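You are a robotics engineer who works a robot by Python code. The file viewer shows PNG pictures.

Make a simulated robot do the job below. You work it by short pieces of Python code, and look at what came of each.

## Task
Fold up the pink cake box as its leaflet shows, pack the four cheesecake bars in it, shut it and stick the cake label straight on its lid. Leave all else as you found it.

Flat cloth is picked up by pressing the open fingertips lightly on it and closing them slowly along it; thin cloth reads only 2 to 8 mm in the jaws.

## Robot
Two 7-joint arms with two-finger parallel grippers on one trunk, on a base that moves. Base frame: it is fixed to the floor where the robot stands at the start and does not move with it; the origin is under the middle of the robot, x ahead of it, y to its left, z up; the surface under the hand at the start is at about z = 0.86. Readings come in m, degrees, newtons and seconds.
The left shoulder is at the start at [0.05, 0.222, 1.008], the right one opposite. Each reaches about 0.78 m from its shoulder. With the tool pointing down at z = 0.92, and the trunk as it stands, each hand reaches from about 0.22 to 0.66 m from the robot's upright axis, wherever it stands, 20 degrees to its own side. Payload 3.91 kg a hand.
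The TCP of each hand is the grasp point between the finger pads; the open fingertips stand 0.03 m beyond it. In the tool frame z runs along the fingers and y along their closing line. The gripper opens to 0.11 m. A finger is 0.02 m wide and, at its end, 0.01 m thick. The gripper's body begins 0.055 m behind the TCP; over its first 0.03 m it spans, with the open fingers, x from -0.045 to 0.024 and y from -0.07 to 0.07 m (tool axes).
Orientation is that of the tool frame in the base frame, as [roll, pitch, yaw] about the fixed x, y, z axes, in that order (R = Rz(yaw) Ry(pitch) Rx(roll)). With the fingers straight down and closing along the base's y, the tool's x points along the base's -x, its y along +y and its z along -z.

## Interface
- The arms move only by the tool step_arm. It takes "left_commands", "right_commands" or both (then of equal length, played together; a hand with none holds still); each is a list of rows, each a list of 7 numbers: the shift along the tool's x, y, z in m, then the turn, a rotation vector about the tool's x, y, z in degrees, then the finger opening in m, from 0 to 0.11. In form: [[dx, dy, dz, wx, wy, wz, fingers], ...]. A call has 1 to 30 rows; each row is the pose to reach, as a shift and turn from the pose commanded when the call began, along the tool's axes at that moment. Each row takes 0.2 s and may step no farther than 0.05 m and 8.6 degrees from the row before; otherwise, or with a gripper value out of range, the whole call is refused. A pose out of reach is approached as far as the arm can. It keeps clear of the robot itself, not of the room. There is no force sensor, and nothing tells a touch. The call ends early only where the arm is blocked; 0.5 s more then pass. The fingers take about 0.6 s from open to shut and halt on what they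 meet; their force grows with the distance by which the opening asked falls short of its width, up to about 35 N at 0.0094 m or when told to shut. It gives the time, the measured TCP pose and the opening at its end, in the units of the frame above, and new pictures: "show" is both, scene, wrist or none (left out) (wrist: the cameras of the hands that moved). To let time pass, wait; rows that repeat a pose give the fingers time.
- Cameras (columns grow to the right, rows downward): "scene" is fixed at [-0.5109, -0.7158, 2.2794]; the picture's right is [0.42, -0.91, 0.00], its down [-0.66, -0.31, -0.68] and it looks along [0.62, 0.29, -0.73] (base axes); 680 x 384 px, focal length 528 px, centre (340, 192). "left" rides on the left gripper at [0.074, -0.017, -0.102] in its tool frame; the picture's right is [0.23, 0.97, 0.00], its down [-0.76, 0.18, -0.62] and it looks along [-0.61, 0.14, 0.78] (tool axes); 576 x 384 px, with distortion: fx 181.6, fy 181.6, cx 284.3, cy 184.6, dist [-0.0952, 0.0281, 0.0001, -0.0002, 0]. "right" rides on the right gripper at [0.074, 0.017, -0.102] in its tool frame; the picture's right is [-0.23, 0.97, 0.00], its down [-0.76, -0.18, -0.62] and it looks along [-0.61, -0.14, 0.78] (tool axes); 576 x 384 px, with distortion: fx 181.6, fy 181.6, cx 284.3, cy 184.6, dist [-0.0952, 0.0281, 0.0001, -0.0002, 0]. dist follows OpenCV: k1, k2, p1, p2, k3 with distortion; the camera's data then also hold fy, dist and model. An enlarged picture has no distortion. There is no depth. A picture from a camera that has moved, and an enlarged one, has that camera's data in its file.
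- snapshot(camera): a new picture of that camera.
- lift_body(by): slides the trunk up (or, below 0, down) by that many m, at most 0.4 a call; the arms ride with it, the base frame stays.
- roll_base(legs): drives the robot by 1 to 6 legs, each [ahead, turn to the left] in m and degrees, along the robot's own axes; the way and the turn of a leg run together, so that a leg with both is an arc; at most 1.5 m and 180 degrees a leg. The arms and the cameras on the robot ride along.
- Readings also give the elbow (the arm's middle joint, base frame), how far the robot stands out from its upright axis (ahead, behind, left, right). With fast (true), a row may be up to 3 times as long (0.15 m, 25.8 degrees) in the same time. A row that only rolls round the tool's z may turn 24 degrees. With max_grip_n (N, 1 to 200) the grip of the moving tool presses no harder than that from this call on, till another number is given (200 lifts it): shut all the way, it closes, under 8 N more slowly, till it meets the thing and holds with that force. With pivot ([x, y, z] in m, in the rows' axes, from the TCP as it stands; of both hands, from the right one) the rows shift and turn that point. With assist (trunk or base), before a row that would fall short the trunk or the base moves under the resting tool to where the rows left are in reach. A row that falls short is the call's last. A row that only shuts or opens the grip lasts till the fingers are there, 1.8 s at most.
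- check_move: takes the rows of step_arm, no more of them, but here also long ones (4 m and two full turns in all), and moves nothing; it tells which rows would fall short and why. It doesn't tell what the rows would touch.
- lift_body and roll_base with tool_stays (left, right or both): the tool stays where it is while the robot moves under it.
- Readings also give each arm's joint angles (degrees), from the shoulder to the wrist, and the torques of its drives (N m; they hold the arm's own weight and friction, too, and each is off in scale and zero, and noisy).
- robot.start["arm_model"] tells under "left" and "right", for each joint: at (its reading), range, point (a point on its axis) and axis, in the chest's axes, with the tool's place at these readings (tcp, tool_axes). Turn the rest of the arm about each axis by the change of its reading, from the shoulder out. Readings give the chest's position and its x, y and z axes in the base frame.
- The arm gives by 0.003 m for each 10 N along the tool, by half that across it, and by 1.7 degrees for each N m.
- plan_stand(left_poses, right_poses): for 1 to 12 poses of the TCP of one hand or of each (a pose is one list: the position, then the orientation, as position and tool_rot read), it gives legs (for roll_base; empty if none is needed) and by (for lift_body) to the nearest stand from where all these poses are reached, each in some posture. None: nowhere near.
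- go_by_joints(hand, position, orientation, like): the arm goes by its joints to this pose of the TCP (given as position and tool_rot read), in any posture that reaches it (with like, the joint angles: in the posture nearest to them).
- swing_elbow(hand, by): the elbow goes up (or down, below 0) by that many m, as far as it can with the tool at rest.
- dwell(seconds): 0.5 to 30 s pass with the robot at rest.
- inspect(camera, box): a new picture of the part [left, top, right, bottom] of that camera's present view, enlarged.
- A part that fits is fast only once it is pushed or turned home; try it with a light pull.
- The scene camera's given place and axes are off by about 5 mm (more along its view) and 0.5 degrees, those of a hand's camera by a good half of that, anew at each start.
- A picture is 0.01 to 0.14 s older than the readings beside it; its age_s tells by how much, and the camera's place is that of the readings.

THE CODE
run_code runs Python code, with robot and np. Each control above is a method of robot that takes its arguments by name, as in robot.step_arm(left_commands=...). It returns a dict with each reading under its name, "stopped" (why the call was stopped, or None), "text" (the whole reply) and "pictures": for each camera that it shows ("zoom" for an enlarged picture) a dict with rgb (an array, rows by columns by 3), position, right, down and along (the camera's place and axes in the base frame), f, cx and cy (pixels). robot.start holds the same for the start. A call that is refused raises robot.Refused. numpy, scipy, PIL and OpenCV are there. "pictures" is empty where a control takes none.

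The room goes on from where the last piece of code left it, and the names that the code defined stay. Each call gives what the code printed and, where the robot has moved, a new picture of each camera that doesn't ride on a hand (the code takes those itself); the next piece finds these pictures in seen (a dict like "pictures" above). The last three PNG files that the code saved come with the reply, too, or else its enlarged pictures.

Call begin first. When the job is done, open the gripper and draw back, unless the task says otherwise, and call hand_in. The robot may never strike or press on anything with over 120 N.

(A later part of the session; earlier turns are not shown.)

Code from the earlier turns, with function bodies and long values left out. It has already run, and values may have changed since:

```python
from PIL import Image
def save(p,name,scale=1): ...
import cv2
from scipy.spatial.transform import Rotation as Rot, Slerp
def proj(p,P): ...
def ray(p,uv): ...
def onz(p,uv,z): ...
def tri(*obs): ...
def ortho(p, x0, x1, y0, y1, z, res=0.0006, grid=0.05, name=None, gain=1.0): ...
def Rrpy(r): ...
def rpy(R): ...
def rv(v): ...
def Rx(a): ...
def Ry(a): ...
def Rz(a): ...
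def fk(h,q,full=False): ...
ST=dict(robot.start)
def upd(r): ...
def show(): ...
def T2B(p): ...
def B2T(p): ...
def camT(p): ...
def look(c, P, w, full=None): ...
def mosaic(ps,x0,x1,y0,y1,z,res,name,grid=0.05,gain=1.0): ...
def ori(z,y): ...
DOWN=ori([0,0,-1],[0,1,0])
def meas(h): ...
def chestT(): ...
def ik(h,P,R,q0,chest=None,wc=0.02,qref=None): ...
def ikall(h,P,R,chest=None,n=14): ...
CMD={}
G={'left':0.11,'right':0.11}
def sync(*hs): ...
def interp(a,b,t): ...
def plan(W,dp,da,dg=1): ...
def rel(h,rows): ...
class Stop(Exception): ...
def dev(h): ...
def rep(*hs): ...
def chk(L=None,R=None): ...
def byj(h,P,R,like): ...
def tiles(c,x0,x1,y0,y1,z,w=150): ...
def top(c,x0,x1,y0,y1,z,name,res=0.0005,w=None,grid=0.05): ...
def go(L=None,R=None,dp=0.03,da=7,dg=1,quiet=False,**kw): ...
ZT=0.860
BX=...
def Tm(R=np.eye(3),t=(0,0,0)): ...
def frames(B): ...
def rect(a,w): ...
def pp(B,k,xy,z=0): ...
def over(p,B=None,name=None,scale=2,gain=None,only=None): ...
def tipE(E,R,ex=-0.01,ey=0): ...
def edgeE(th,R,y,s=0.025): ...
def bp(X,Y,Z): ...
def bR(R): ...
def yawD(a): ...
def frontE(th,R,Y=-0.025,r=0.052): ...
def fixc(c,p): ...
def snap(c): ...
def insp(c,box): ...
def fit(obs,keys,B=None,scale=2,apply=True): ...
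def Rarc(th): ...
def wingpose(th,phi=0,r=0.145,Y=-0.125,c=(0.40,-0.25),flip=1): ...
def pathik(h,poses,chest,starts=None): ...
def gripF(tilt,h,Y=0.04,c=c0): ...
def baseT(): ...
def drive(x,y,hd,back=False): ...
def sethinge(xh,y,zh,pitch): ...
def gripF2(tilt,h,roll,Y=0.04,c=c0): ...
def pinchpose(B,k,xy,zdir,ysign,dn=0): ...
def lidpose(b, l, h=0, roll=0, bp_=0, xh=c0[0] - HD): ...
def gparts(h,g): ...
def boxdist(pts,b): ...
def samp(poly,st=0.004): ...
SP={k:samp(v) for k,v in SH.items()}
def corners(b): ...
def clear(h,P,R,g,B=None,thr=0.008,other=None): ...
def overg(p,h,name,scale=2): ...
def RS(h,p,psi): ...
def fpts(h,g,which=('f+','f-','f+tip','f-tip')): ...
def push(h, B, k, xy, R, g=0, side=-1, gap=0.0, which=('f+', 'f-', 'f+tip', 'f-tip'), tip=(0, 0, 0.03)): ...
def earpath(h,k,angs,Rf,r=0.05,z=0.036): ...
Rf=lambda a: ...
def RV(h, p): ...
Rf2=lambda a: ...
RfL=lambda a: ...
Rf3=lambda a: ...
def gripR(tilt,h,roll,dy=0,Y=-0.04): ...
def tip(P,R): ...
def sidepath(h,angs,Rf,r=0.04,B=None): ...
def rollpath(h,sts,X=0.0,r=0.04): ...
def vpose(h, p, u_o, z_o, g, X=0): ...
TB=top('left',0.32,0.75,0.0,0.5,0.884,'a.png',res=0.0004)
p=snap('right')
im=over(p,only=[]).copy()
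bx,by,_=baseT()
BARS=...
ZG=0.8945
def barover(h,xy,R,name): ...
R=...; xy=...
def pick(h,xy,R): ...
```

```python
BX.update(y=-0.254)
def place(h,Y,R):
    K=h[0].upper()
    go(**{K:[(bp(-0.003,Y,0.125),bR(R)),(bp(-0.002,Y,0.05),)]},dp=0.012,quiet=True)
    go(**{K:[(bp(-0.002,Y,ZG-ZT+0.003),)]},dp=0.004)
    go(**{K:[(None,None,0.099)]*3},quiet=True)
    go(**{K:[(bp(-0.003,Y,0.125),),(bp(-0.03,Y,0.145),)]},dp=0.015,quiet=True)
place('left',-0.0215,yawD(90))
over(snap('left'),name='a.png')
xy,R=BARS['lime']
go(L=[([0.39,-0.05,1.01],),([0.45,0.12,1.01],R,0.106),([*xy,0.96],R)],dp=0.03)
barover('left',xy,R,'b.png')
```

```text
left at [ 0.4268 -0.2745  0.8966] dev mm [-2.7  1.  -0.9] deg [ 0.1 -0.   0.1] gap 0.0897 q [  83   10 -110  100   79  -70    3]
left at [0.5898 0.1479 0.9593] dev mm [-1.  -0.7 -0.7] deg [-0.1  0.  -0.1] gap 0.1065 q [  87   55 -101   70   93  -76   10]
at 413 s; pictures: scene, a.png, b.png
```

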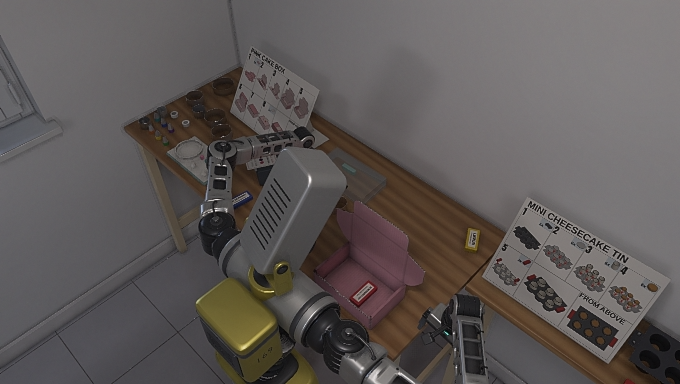

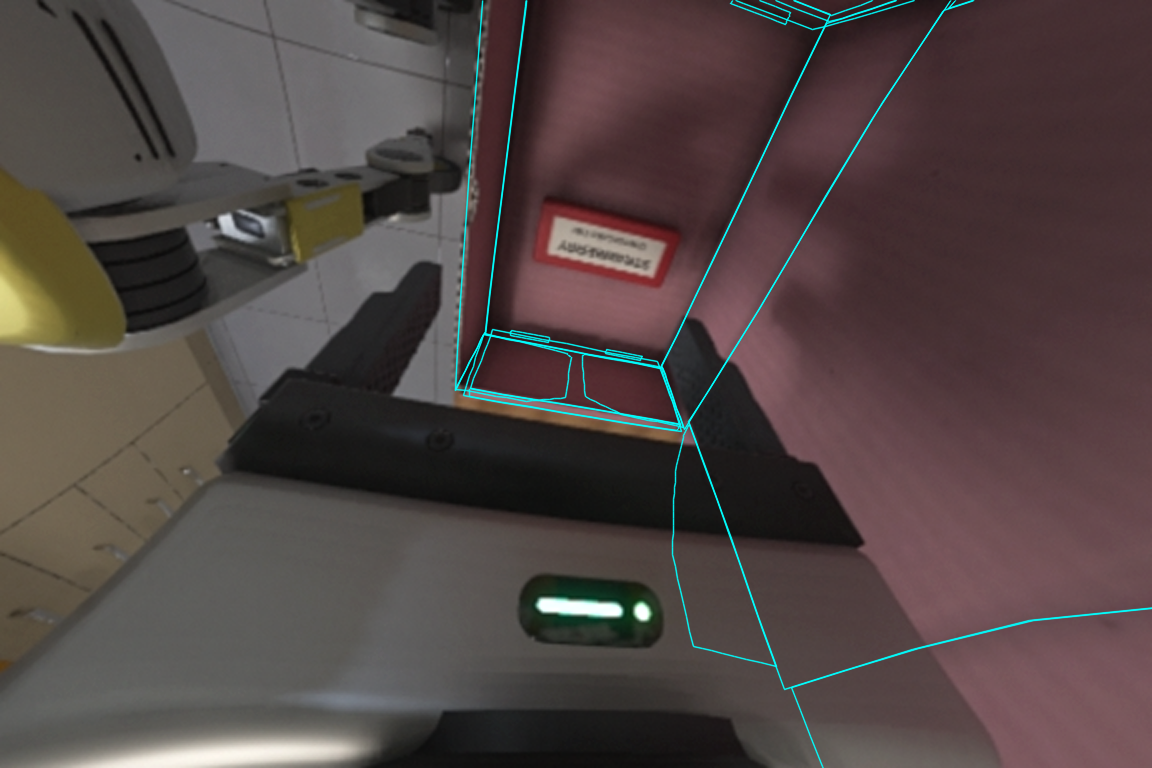

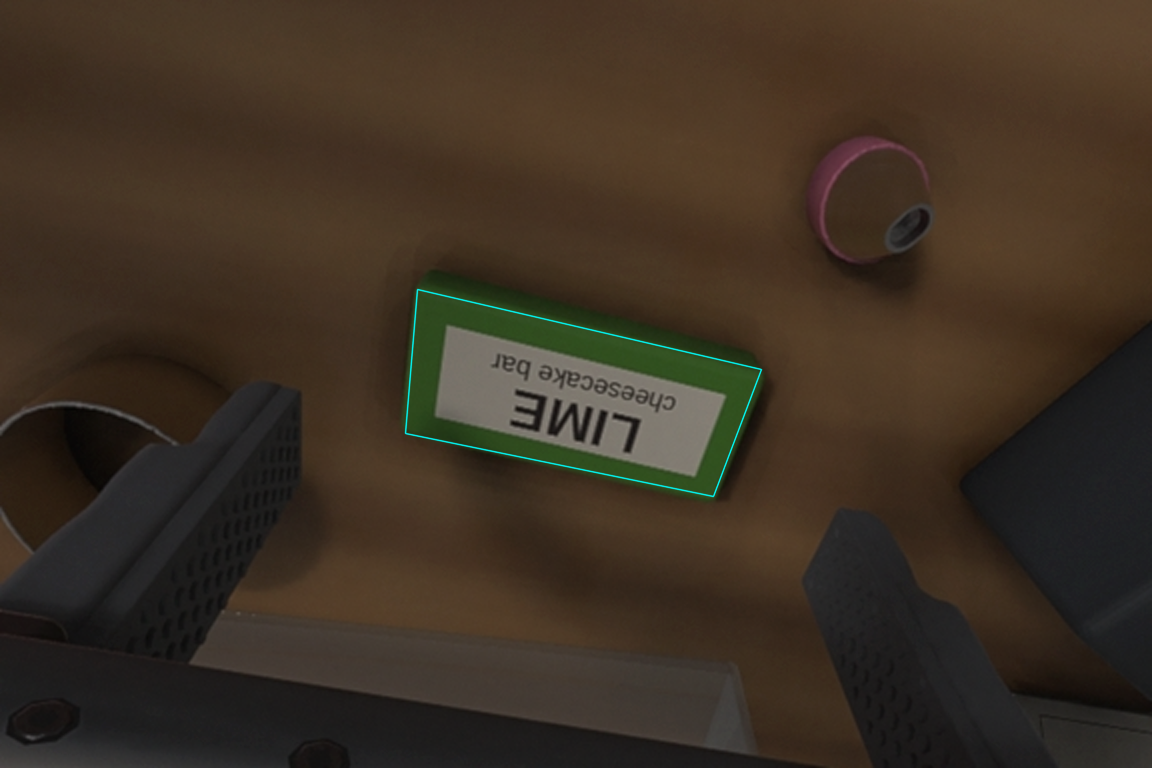

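```python
xy=[0.5918,0.149]
pick('left',xy,R)
go(L=[([0.42,0.08,1.0],),([0.39,-0.05,1.0],yawD(90)),(bp(-0.02,0.0228,0.135),bR(yawD(90)))],dp=0.025,quiet=True)
place('left',0.0228,yawD(90))
over(snap('left'),name='a.png',only=['base','f'])
xy,R=BARS['blue']
go(L=[([0.39,-0.05,1.02],),([0.39,0.25,1.02],R,0.106),([*xy,0.97],R)],dp=0.03)
barover('left',xy,R,'b.png');save(snap('left'),'c.png',2)
```

```text
left at [0.5893 0.1496 0.8935] dev mm [-2.5  0.6 -1. ] deg [-0.  -0.1 -0.1] gap 0.0897 q [  78   52 -101   64   92  -69    8]
left at [0.5929 0.1479 0.9985] dev mm [ 1.1 -1.1 -1.5] deg [-0.  -0.1 -0.1] gap 0.0897 q [ 89  57 -96  71  92 -83  11]
left at [ 0.4273 -0.2316  0.8958] dev mm [-2.2 -0.4 -1.7] deg [ 0.3  0.1 -0.1] gap 0.0897 q [ 71  21 -98 106  69 -81  -2]
left at [0.4075 0.3078 0.9692] dev mm [-1.  -1.  -0.8] deg [ 0.2 -0.1 -0.2] gap 0.1066 q [  72   93  -86   88   92  -76 -103]
at 435 s; pictures: scene, a.png, b.png, c.png
```

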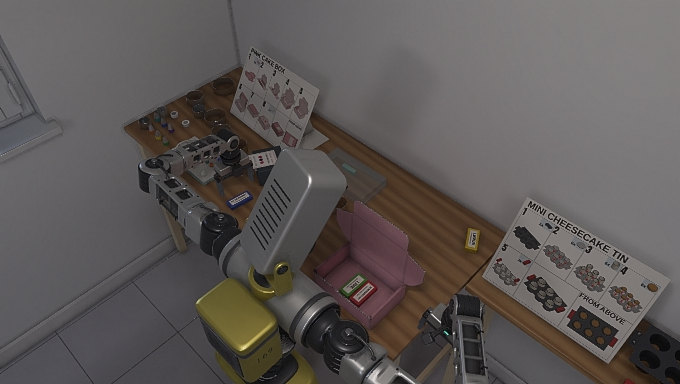

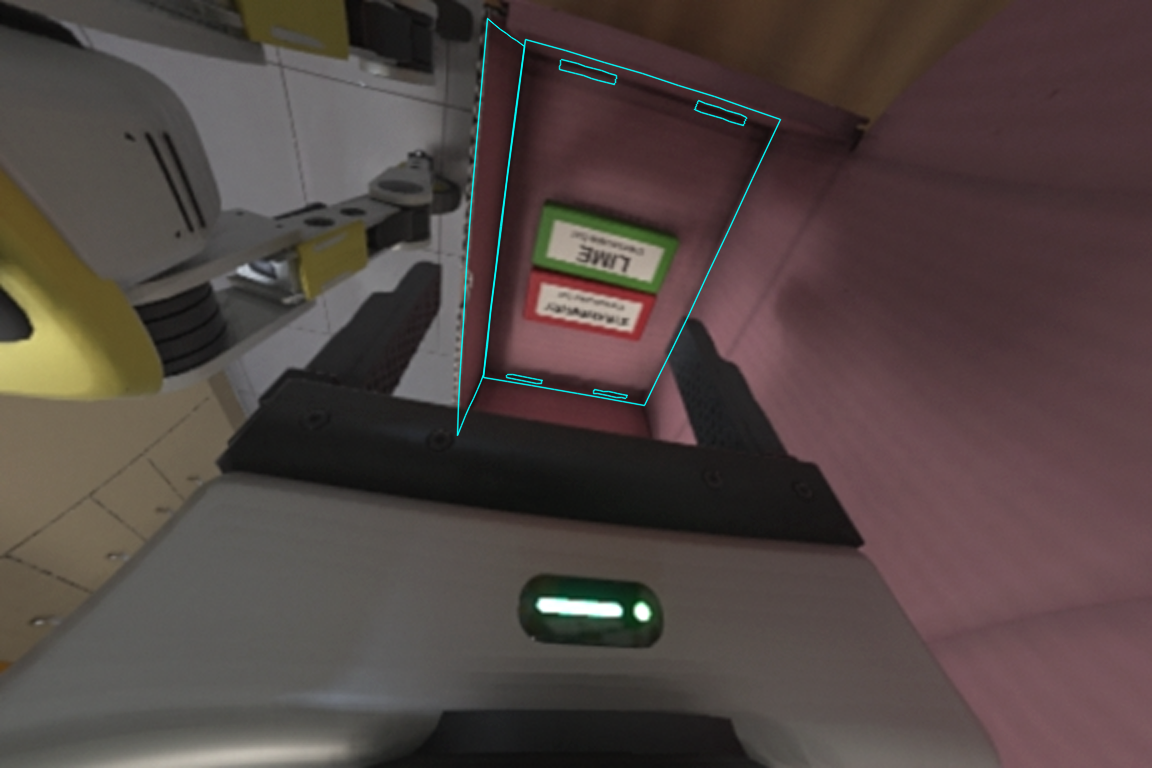

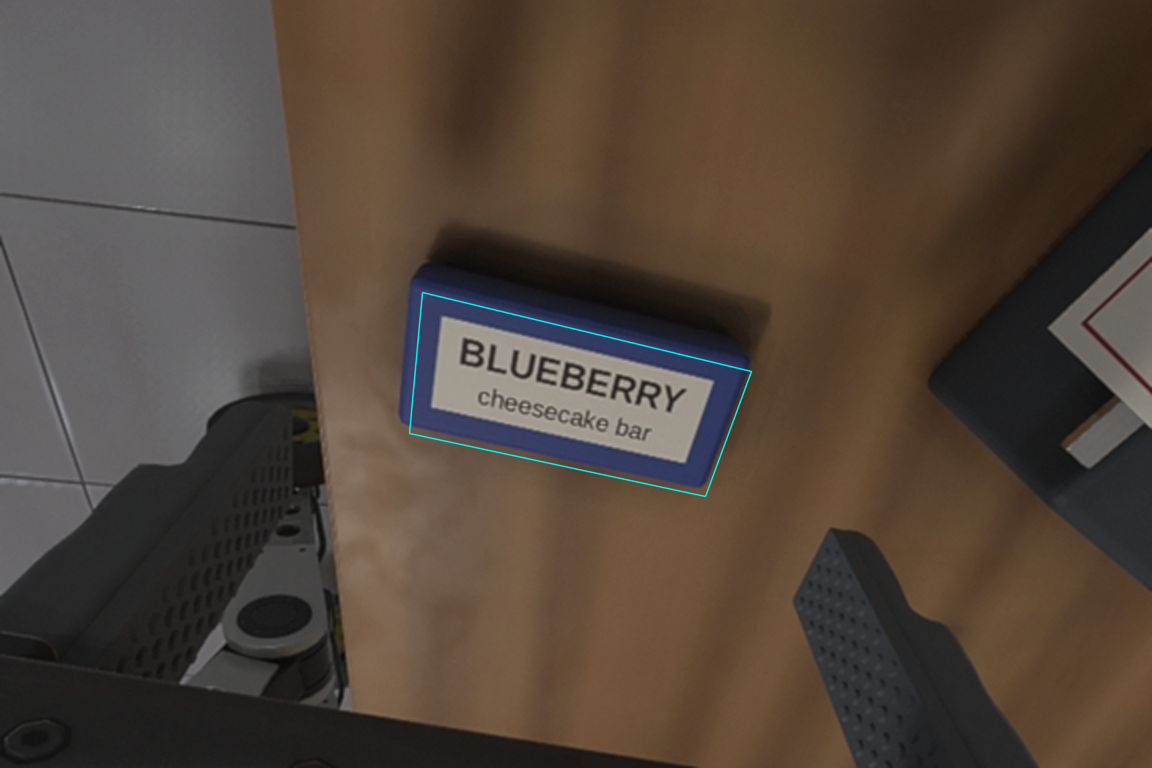

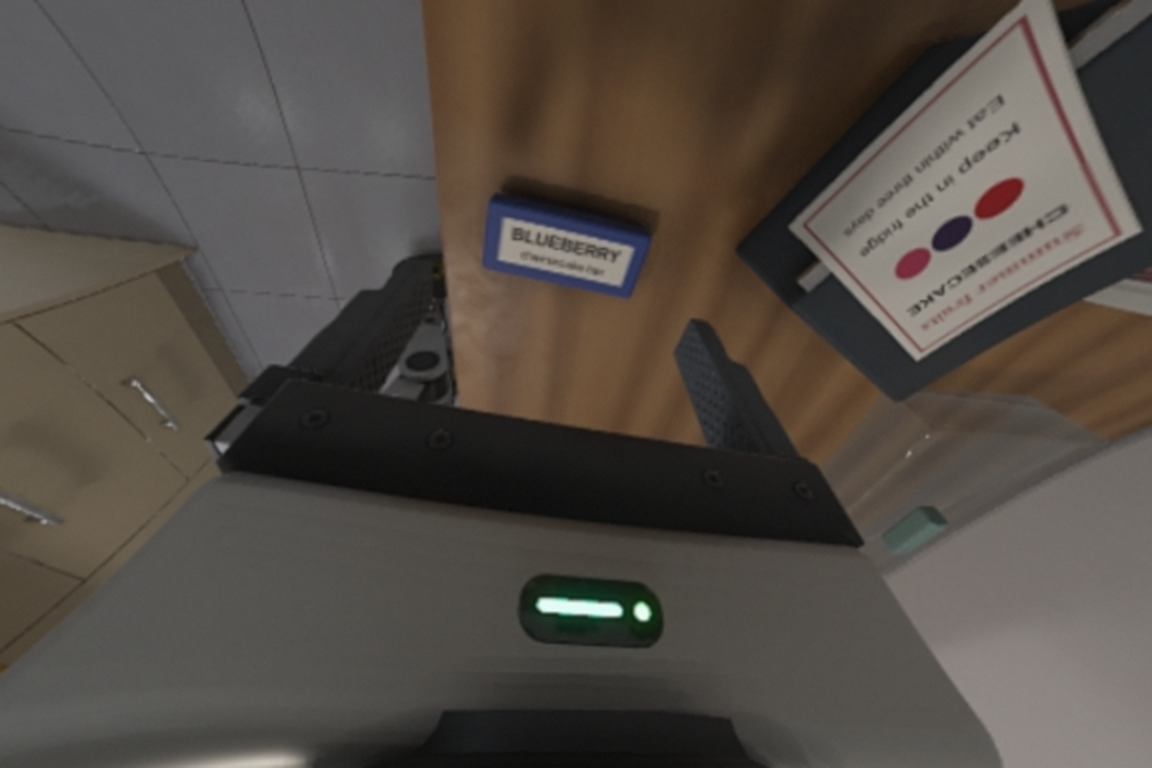

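```python
pl=snap('left');camTB=TB[0]['position']
def rayobs(o,P):
    d=np.array(P)-o;d/=np.linalg.norm(d);r=np.cross(d,[0,0,1]);r/=np.linalg.norm(r)
    return (dict(position=o,along=d,right=r,down=np.cross(d,r),f=1,cx=0,cy=0),(0,0))
oT=lambda u,v:[0.75-v*0.0004,0.5-u*0.0004,0.884]
h2=lambda u,v:((u+.5)/2-.5,(v+.5)/2-.5)
LC={}
for k,a,b in(('nr',(278,590),(790,228)),('fr',(438,289),(920,361)),('fl',(237,177),(1141,231))):
    LC[k],e=tri(rayobs(camTB,oT(*a)),(pl,h2(*b)));print(k,LC[k],e)
print(np.linalg.norm(LC['nr']-LC['fr']),np.linalg.norm(LC['fl']-LC['fr']))
xy=[0.4068,0.3105]
q=(LC['nr']-np.array([*xy,ZG]))@R;print(q,{n:round(float(boxdist(q[None],b)[0]),3) for n,b in gparts('left',0.106).items()})
```

```text
nr [0.4908 0.3519 0.9331] [0.0005, 0.0005]
fr [0.5908 0.2981 0.934 ] [0.0002, 0.0002]
fl [0.6276 0.3646 0.9334] [0.001, 0.001]
0.11356463522154724 0.07602875673449194
[ 0.0516  0.0782 -0.0386] {'f+tip': 0.06, 'f+': 0.041, 'f-tip': 0.144, 'f-': 0.137, 'body': 0.033, 'box': 0.099, 'wrist': 0.081, 'cam': 0.1}
at 435 s; pictures: none, as the robot has not moved
```

```python
pick('left',xy,R)
go(L=[([0.39,0.2,1.0],),([0.39,-0.05,1.0],yawD(90)),(bp(-0.02,0.067,0.135),bR(yawD(90)))],dp=0.025,quiet=True)
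place('left',0.067,yawD(90))
over(snap('left'),name='a.png',only=['base','f'])
go(L=[([0.36,0.0,1.03],),([0.30,0.08,1.05],)],quiet=True)
pz=look('scene',[0.84,-0.41,0.87],80);ortho(pz,0.75,0.95,-0.52,-0.30,0.879,res=0.0003,name='b.png',gain=1.5)
ch=chestT()
for xr,hd in((0.16,0),(0.15,15),(0.14,25)):
  for p in(50,60):
    R_=Rz(25)@ori([np.cos(np.radians(p)),0,-np.sin(np.radians(p))],[0,1,0])
    for zt in(1.2,1.1):
        print(xr,hd,p,zt,[(q.round(0),round(m)) for q,m,el in ikall('right',[0.83,-0.415,0.895],R_,(np.array([xr,-0.26,zt]),Rz(hd)),n=4)[:1]])
```

```text
left at [0.4055 0.3116 0.8931] dev mm [-1.3  1.1 -1.4] deg [ 0.3 -0.1 -0.1] gap 0.0894 q [  64   88  -92   82   93  -62 -104]
left at [0.4053 0.3099 1.0004] dev mm [-1.5 -0.6  0.4] deg [ 0.3 -0.1 -0.2] gap 0.0894 q [  71   95  -80   89   92  -81 -103]
left at [ 0.4268 -0.1876  0.8961] dev mm [-2.8 -0.6 -1.4] deg [ 0.2 -0.  -0.2] gap 0.0895 q [ 67  30 -93 111  66 -84  -7]
!! None {'left hand out of reach, approached as far as the arm can': 'row 9 (row 9: joint 4 at its end (1 is at the shoulder); short by 0.01 m and 0.0 degrees)'} chunk 0 of 11
0.16 0 50 1.2 [(array([  78.,   26., -102.,   57.,  -99.,   30., -166.]), 6)]
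0.16 0 50 1.1 [(array([  88.,   30.,  -98.,   66.,  -98.,   42., -164.]), 8)]
0.16 0 60 1.2 [(array([  57.,   12.,  -39.,   47., -138.,   64.,  172.]), 0)]
0.16 0 60 1.1 [(array([  87.,   25.,  -93.,   56.,  -94.,   55., -172.]), 0)]
0.15 15 50 1.2 [(array([  80.,   51., -106.,   75., -111.,   28., -150.]), 22)]
0.15 15 50 1.1 [(array([  88.,   56.,  -98.,   82., -106.,   42., -155.]), 17)]
0.15 15 60 1.2 [(array([  78.,   47.,  -98.,   68., -101.,   42., -163.]), 9)]
0.15 15 60 1.1 [(array([  87.,   51.,  -93.,   75.,  -99.,   55., -163.]), 9)]
0.14 25 50 1.2 [(array([  74.,   67.,  -99.,   82., -115.,   29., -147.]), 25)]
0.14 25 50 1.1 [(array([  82.,   72.,  -90.,   89., -109.,   44., -155.]), 17)]
0.14 25 60 1.2 [(array([ 88.,  -8., 115.,  76., 119.,  58.,  96.]), 15)]
0.14 25 60 1.1 [(array([101., -11., 112.,  83., 108.,  63., 100.]), 12)]
at 455 s; pictures: scene, a.png, b.png
```

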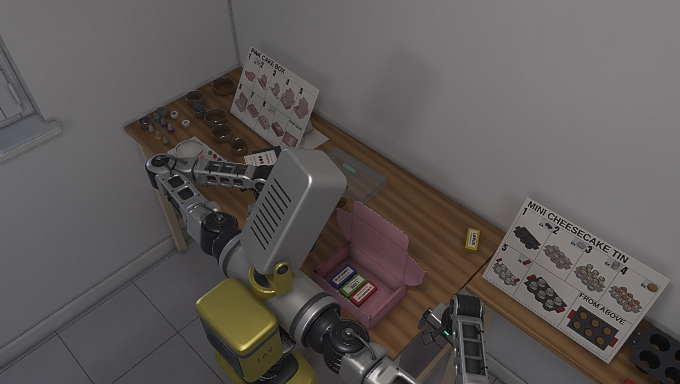

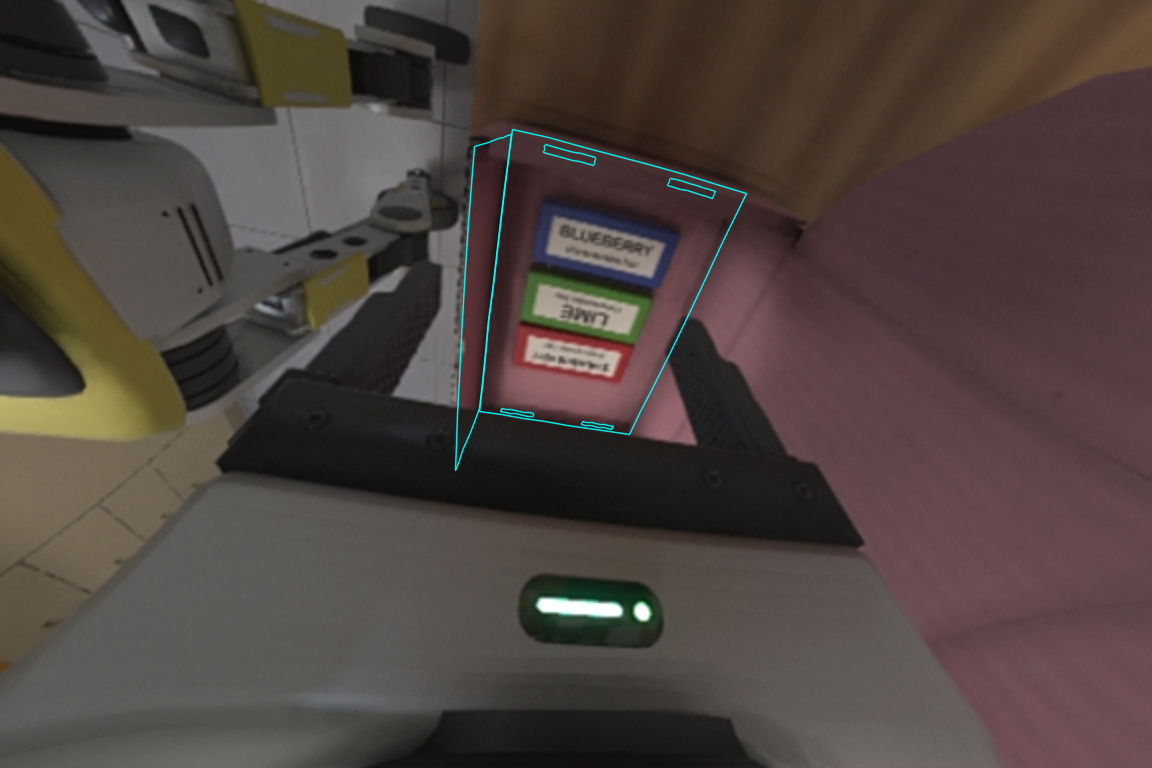

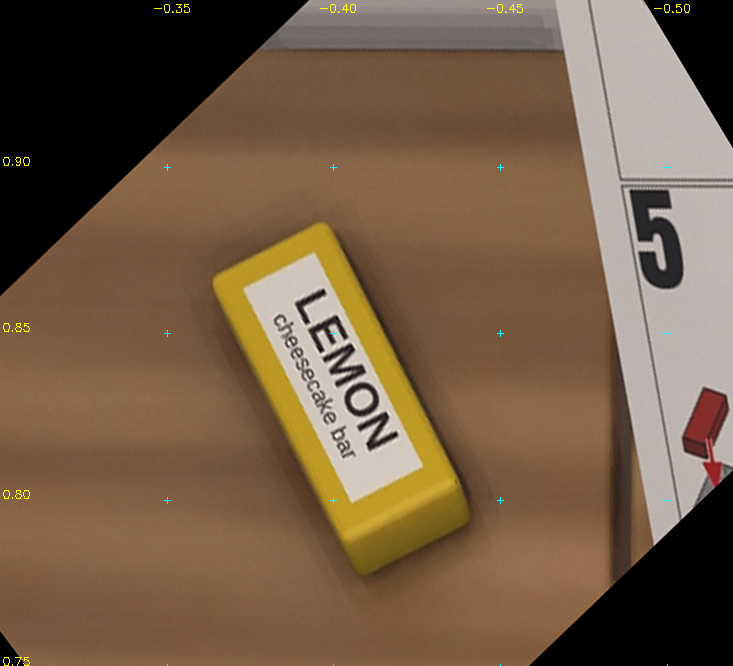

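```python
sync()
_src_go=go
def go(L=None,R=None,dp=0.03,da=7,dg=1,quiet=False,**kw):
    W={h:w for h,w in(('left',L),('right',R)) if w is not None}
    rows=plan(W,dp,da,dg);n=len(rows[list(W)[0]])
    for i in range(0,n,30):
        r=upd(robot.step_arm(**{h+'_commands':rel(h,rows[h][i:i+30]) for h in W},**kw))
        extra=[k for k in r if k not in robot.start and 'allow a turn' not in k]
        if r['stopped'] or extra:
            print('!!',r['stopped'],{k:r[k] for k in extra},'chunk',i,'of',n)
        if r['stopped'] or any('short' in str(r[k]) or 'reach' in k for k in extra):
            for h in W:
                d=[np.linalg.norm(p-meas(h)[0])+0.1*Rot.from_matrix(O.T@meas(h)[1]).magnitude() for p,O,g in rows[h][i:i+30]]
                G[h]=rows[h][i+int(np.argmin(d))][2]
            sync(*W);rep(*W);raise Stop(r['stopped'])
        for h in W:
            p,O,g=rows[h][min(i+30,n)-1];CMD[h]=(p,O);G[h]=g
    if not quiet:rep(*W)
    return r
fs=snap('scene');b_=onz(fs,(484,277),0.865);o,d=ray(fs,(529,194));t_=o+d*(b_[1]-o[1])/d[1];print('leaflet edge',b_,t_)
LEAF=np.array([b_+(t_-b_)*s+[0,-y,0] for s in np.linspace(0,1,15) for y in np.linspace(0,0.3,10)])
def armclear(h,q,ch,pts):
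    P,O,J,_=fk(h,q,True);J=J@ch[1].T+ch[0];out=[]
    for a,b in((1,3),(3,5)):
        S=np.linspace(J[a],J[b],20);out.append(round(float(np.linalg.norm(S[:,None]-pts[None],axis=2).min()),3))
    return out
F=frames(BX);LIDP=np.concatenate([(SP[k]@F[k].T)[::5,:3] for k in('lid','wl','wr','tk')])
RLm=Rz(26.5)@yawD(90)
for st in((0.15,-0.26,20,1.2),(0.15,-0.26,25,1.15),(0.16,-0.28,30,1.2),(0.16,-0.24,30,1.2)):
    ch=(np.array([st[0],st[1],st[3]]),Rz(st[2]))
    for z in(0.895,1.0):
        for q,m,el in ikall('right',[0.837,-0.40,z],RLm,ch,n=6)[:2]:print(st,z,q.round(0),round(m),el,armclear('right',q,ch,LEAF),armclear('right',q,ch,LIDP))
```

```text
leaflet edge [ 0.7433 -0.509   0.865 ] [ 0.8764 -0.509   1.1507]
(0.15, -0.26, 20, 1.2) 0.895 [ 78.  28. -89.  28. -91.  78. -97.] 26 [ 0.5647 -0.4766  1.1431] [0.281, 0.108] [0.112, 0.119]
(0.15, -0.26, 20, 1.2) 0.895 [ 74.  28. -71.  28.  74. -82.  83.] 26 [ 0.5619 -0.4752  1.1294] [0.278, 0.108] [0.101, 0.107]
(0.15, -0.26, 20, 1.2) 1.0 [ 90.  34. -94.  38. -87.  88. -92.] 27 [ 0.567  -0.5019  1.1997] [0.301, 0.122] [0.152, 0.171]
(0.15, -0.26, 20, 1.2) 1.0 [ 87.  33. -83.  38.  84. -91.  88.] 24 [ 0.5668 -0.5016  1.1874] [0.296, 0.122] [0.148, 0.167]
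(0.15, -0.26, 25, 1.15) 0.895 [ 83.  44. -91.  47. -90.  82. -88.] 33 [ 0.576  -0.5176  1.1229] [0.261, 0.102] [0.108, 0.135]
(0.15, -0.26, 25, 1.15) 0.895 [ 68.  40. -54.  47.  63. -94.  89.] 21 [ 0.5695 -0.5079  1.0736] [0.246, 0.103] [0.08, 0.105]
(0.15, -0.26, 25, 1.15) 1.0 [ 97.  44. -97.  48. -85.  92. -88.] 23 [ 0.5751 -0.5209  1.1771] [0.285, 0.122] [0.14, 0.172]
(0.15, -0.26, 25, 1.15) 1.0 [ 94.  44. -88.  48.  89. -95.  92.] 20 [ 0.576  -0.5209  1.1648] [0.278, 0.122] [0.133, 0.163]
(0.16, -0.28, 30, 1.2) 0.895 [ 75.  51. -88.  55. -92.  77. -82.] 38 [ 0.5933 -0.5406  1.15  ] [0.256, 0.099] [0.144, 0.174]
(0.16, -0.28, 30, 1.2) 0.895 [ 70.  51. -76.  55.  81. -81.  97.] 34 [ 0.5899 -0.541   1.1339] [0.253, 0.099] [0.136, 0.164]
(0.16, -0.28, 30, 1.2) 1.0 [ 91.  55. -94.  61. -88.  88. -80.] 27 [ 0.593  -0.554   1.2015] [0.279, 0.12] [0.172, 0.215]
(0.16, -0.28, 30, 1.2) 1.0 [ 86.  55. -86.  61.  87. -90. 100.] 25 [ 0.5928 -0.554   1.1897] [0.274, 0.12] [0.17, 0.207]
(0.16, -0.24, 30, 1.2) 0.895 [ 74.  56. -87.  56. -92.  77. -86.] 38 [ 0.5847 -0.5238  1.151 ] [0.265, 0.102] [0.132, 0.159]
(0.16, -0.24, 30, 1.2) 0.895 [ 68.  56. -75.  56.  82. -80.  93.] 35 [ 0.5814 -0.5241  1.1361] [0.262, 0.102] [0.123, 0.149]
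(0.16, -0.24, 30, 1.2) 1.0 [ 90.  60. -93.  62. -89.  88. -84.] 27 [ 0.5831 -0.5371  1.1999] [0.287, 0.121] [0.15, 0.2]
(0.16, -0.24, 30, 1.2) 1.0 [ 86.  60. -85.  62.  87. -90.  96.] 25 [ 0.5829 -0.537   1.189 ] [0.282, 0.121] [0.148, 0.192]
at 455 s; pictures: none, as the robot has not moved
```

```python
go(R=[([0.22,-0.72,1.06],Rz(-35)@DOWN,0.106)],L=[([0.36,0.10,1.08],)])
upd(robot.roll_base(legs=[[0.05,0],[0,27]]));sync();print(baseT(),ST['stopped']);rep()
path=[([0.46,-0.60,1.06],Rz(10)@yawD(45)),([0.58,-0.56,1.06],RLm),([0.66,-0.44,1.03],RLm),([0.80,-0.40,1.0],),([0.837,-0.40,0.96],),([0.837,-0.40,ZG],)]
chk(R=path)
```

```text
left at [0.3587 0.0994 1.0819] dev mm [-1.3 -0.6  1.9] deg [0.1 0.1 0.1] gap 0.0985 q [ 79  95 -69 133  98 -97 -52]
right at [ 0.2178 -0.7215  1.0598] dev mm [-2.2 -1.5 -0.2] deg [ 0.2 -0.3  0.3] gap 0.1067 q [ 81 137 -81 136  97 -87  34]
(np.float64(0.10644922941821121), np.float64(-0.25976891953478387), 0.3500000000000014) stopped in leg 1: the robot was blocked (the scanner: something stands in the base's way); the commanded pose is now the measured one
left at [0.3848 0.0998 1.0816] dev mm [0. 0. 0.] deg [0. 0. 0.] gap 0.0985 q [ 79  95 -69 133  98 -97 -52]
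right at [ 0.245  -0.7215  1.06  ] dev mm [0. 0. 0.] deg [0. 0. 0.] gap 0.1067 q [ 81 137 -81 136  97 -87  34]
right hand would fall short: row 4, 5, 6 (row 4: joint 4 at its end (1 is at the shoulder); short by 0.065 m and 0.0 degrees; no clear posture reaches the last pose from here; it does with the base 0.2 m ahead and 0.0 to the left; with assist the robot looks for a place from which the rows are in reach)
at 460 s; pictures: scene
```

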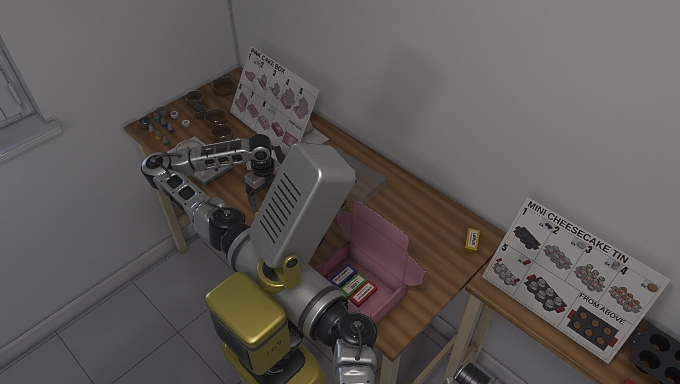

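```python
upd(robot.roll_base(legs=[[0,35]]));sync();print(baseT(),ST['stopped']);rep()
path=[([0.52,-0.58,1.06],Rz(10)@yawD(45)),([0.60,-0.55,1.06],RLm),([0.66,-0.44,1.03],RLm),([0.80,-0.40,1.0],),([0.837,-0.40,0.96],),([0.837,-0.40,ZG],)]
chk(R=path)
```

```text
(np.float64(0.10644922941821121), np.float64(-0.25976891953478387), 35.05) None
left at [0.1302 0.1946 1.0816] dev mm [0. 0. 0.] deg [0. 0. 0.] gap 0.0985 q [ 79  95 -69 133  98 -97 -52]
right at [ 0.4831 -0.5593  1.0605] dev mm [0. 0. 0.] deg [0. 0. 0.] gap 0.1067 q [ 81 137 -81 136  97 -87  34]
every row is in reach
at 462 s; pictures: scene
```

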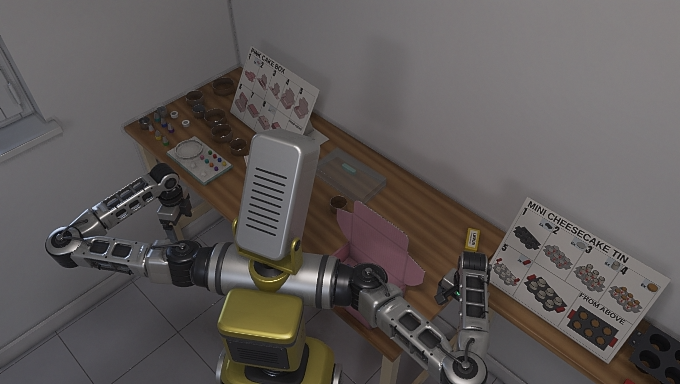

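```python
go(R=path[:3],dp=0.025);print(armclear('right',ST['right_joint angles'],chestT(),LIDP),armclear('right',ST['right_joint angles'],chestT(),LEAF))
go(R=path[3:5],dp=0.02);print(armclear('right',ST['right_joint angles'],chestT(),LIDP),armclear('right',ST['right_joint angles'],chestT(),LEAF))
barover('right',[0.837,-0.40],RLm,'a.png');save(snap('right'),'b.png',2)
```

```text
right at [ 0.6592 -0.4408  1.0292] dev mm [-0.8 -0.8 -0.8] deg [-0.1 -0.2  0.4] gap 0.1067 q [ 70  91 -72 106  90 -88 113]
[0.243, 0.185] [0.412, 0.237]
right at [ 0.8371 -0.4     0.9598] dev mm [ 0.1 -0.  -0.2] deg [-0.1 -0.   0.3] gap 0.1067 q [ 74  51 -73  37  80 -85  83]
[0.126, 0.142] [0.3, 0.115]
at 469 s; pictures: scene, a.png, b.png
```

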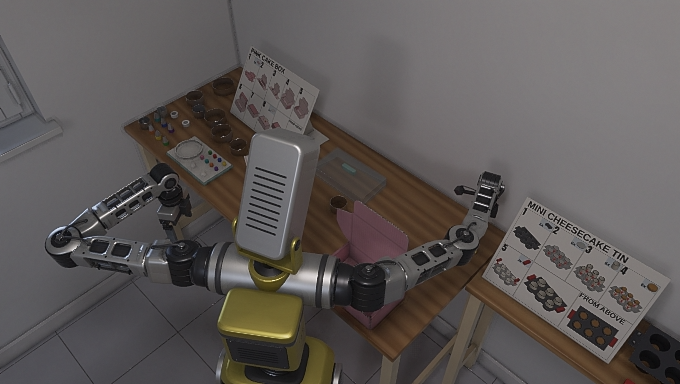

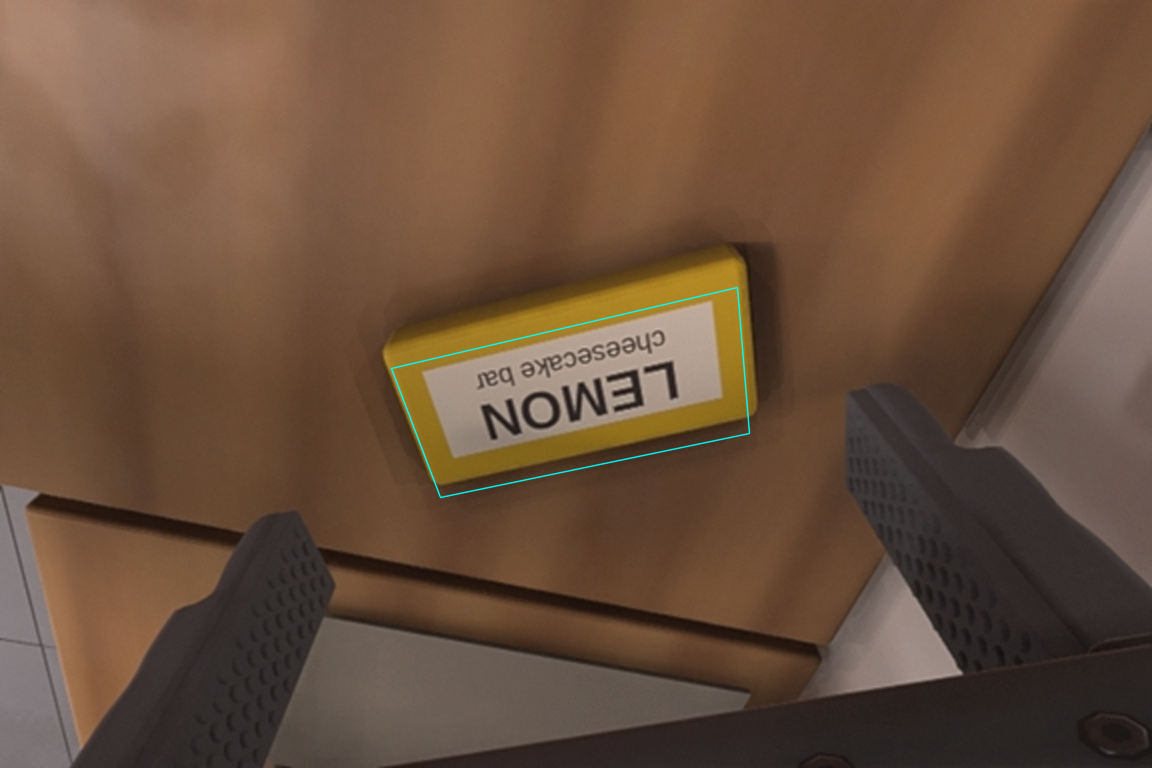

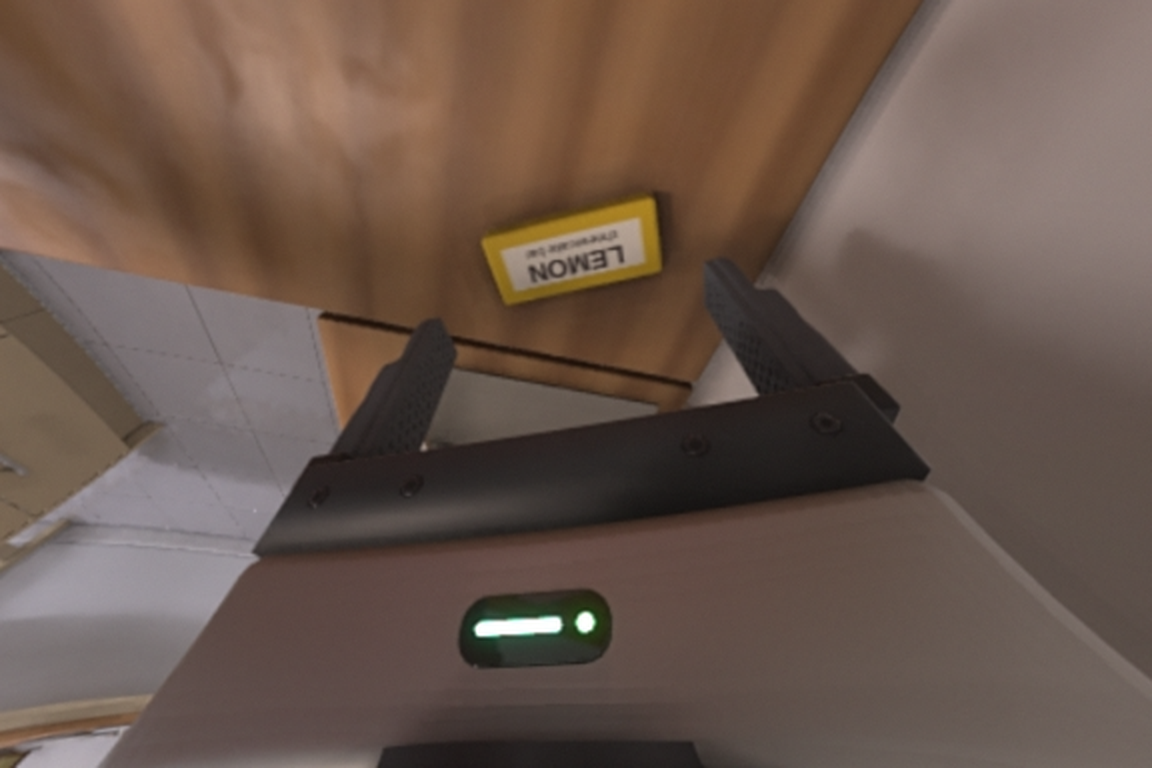

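```python
xy=[0.8357,-0.3962]
pick('right',xy,RLm)
go(R=[([0.66,-0.44,1.03],RLm),([0.60,-0.55,1.05],RLm),([0.50,-0.58,1.05],Rz(35)@yawD(90))],dp=0.02)
upd(robot.roll_base(legs=[[0,-35],[-0.09,0]]));sync();print(baseT(),ST['stopped']);rep()
path=[([0.33,-0.52,1.01],yawD(90)),(bp(-0.04,-0.0655,0.14),bR(yawD(90))),(bp(0,-0.0655,0.04),)]
chk(R=path)
```

```text
right at [ 0.8365 -0.3982  0.8948] dev mm [ 0.8 -2.   0.3] deg [-0.2 -0.1 -0.1] gap 0.0895 q [ 68  44 -71  26  80 -77  79]
right at [ 0.8371 -0.3962  1.0007] dev mm [1.4 0.  0.7] deg [-0.  -0.2 -0. ] gap 0.0895 q [ 79  53 -75  41  81 -89  86]
right at [ 0.5004 -0.5793  1.0492] dev mm [ 0.4  0.7 -0.8] deg [-0.  -0.1 -0.1] gap 0.0895 q [ 75 136 -82 131  96 -81  85]
(np.float64(0.01673311693028505), np.float64(-0.25959815638366424), 0.14999999999999858) None
left at [0.2955 0.0976 1.0815] dev mm [0. 0. 0.] deg [0. 0. 0.] gap 0.0985 q [ 79  95 -69 133  98 -97 -52]
right at [ 0.155  -0.748   1.0489] dev mm [0. 0. 0.] deg [0. 0. 0.] gap 0.0895 q [ 77 136 -83 131  96 -82  85]
every row is in reach
at 484 s; pictures: scene
```

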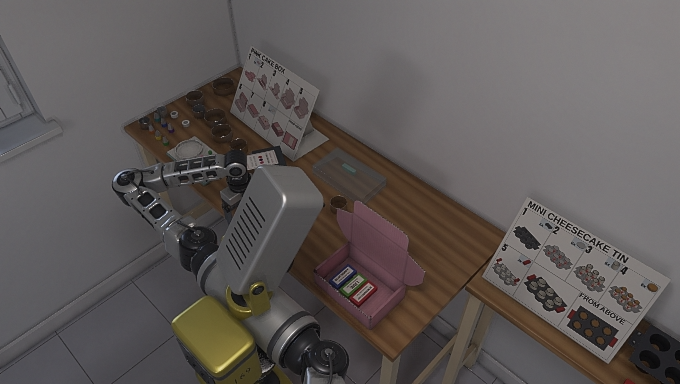

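```python
go(R=path[:2],dp=0.025)
go(R=[(bp(-0.01,-0.0655,0.125),)])
p=snap('right');im=over(p,only=['base','f','ir']).copy()
for Y in(-0.0655,-0.0215):
    P=np.array([bp(-0.003+a*0.045,Y+b*0.02,0.021) for a,b in((1,1),(1,-1),(-1,-1),(-1,1))])
    cv2.polylines(im,[((proj(p,P)+.5)*2-.5).round().astype(np.int32)],True,(0,255,0),1,cv2.LINE_AA)
Image.fromarray(im).save('a.png')
```

```text
right at [ 0.3915 -0.3187  0.9995] dev mm [ 0.1  0.8 -0.5] deg [-0.   0.   0.2] gap 0.0895 q [ 77  27 -82 111  79 -96 172]
right at [ 0.4216 -0.3178  0.985 ] dev mm [0.3 1.6 0. ] deg [-0.   0.   0.2] gap 0.0895 q [ 76  26 -83 103  78 -94 166]
at 490 s; pictures: scene, a.png
```

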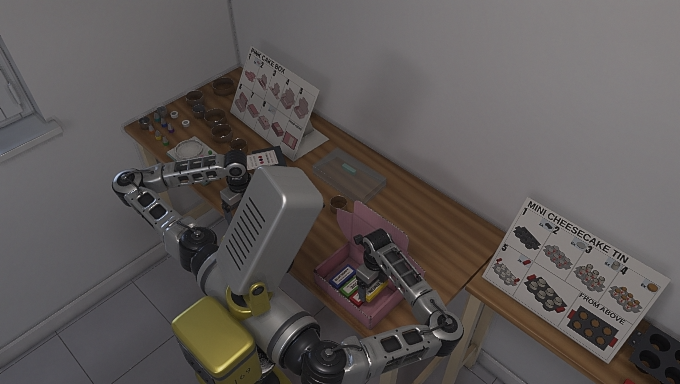

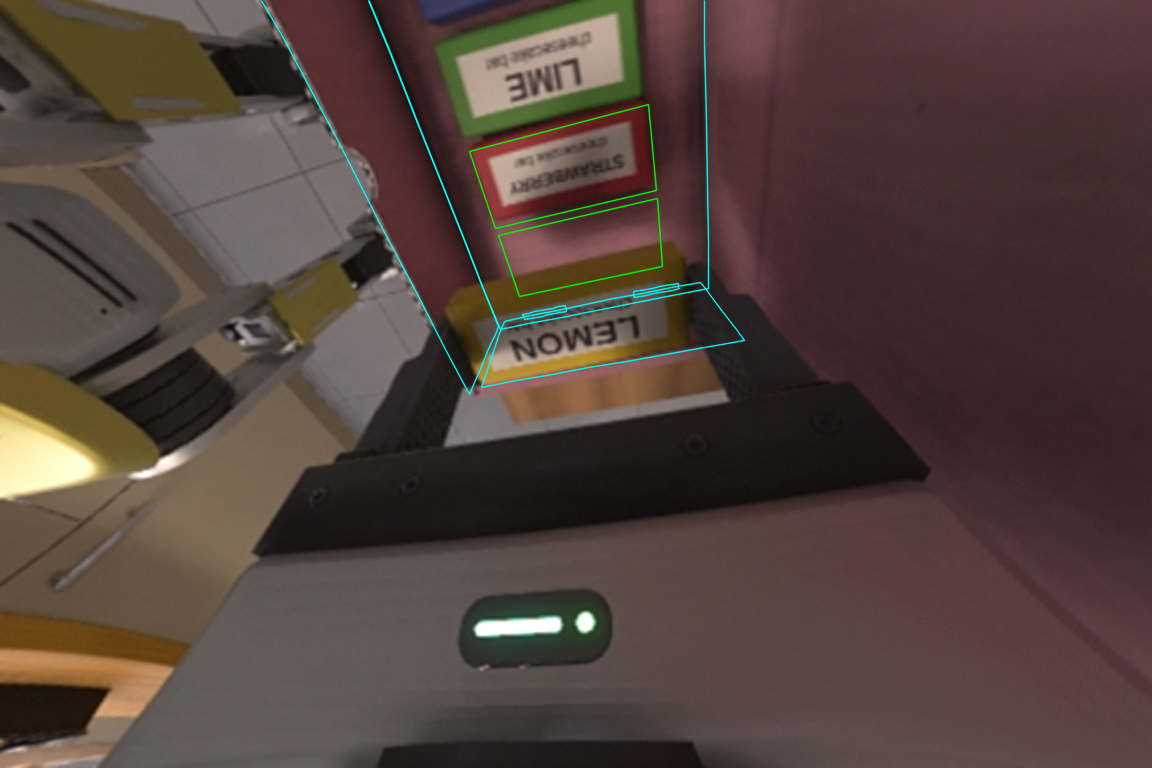

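```python
place('right',-0.0675,yawD(90))
go(R=[(bp(-0.04,-0.07,0.16),yawD(45)),(bp(-0.05,-0.05,0.17),yawD(0),0.11)])
p=snap('right');ortho(p,0.32,0.54,-0.42,-0.10,0.881,res=0.0003,name='a.png');over(look('scene',[0.45,-0.26,0.93],160),name='b.png')
```

```text
right at [ 0.4298 -0.3209  0.8975] dev mm [0.5 0.6 0. ] deg [-0.   0.   0.3] gap 0.0895 q [ 68  24 -88  96  69 -85 162]
right at [ 0.382  -0.3025  1.0311] dev mm [0.6 1.4 1.1] deg [-0.2 -0.1  0.2] gap 0.1096 q [ 82  24 -83 111  84 -96  86]
at 500 s; pictures: scene, a.png, b.png
```

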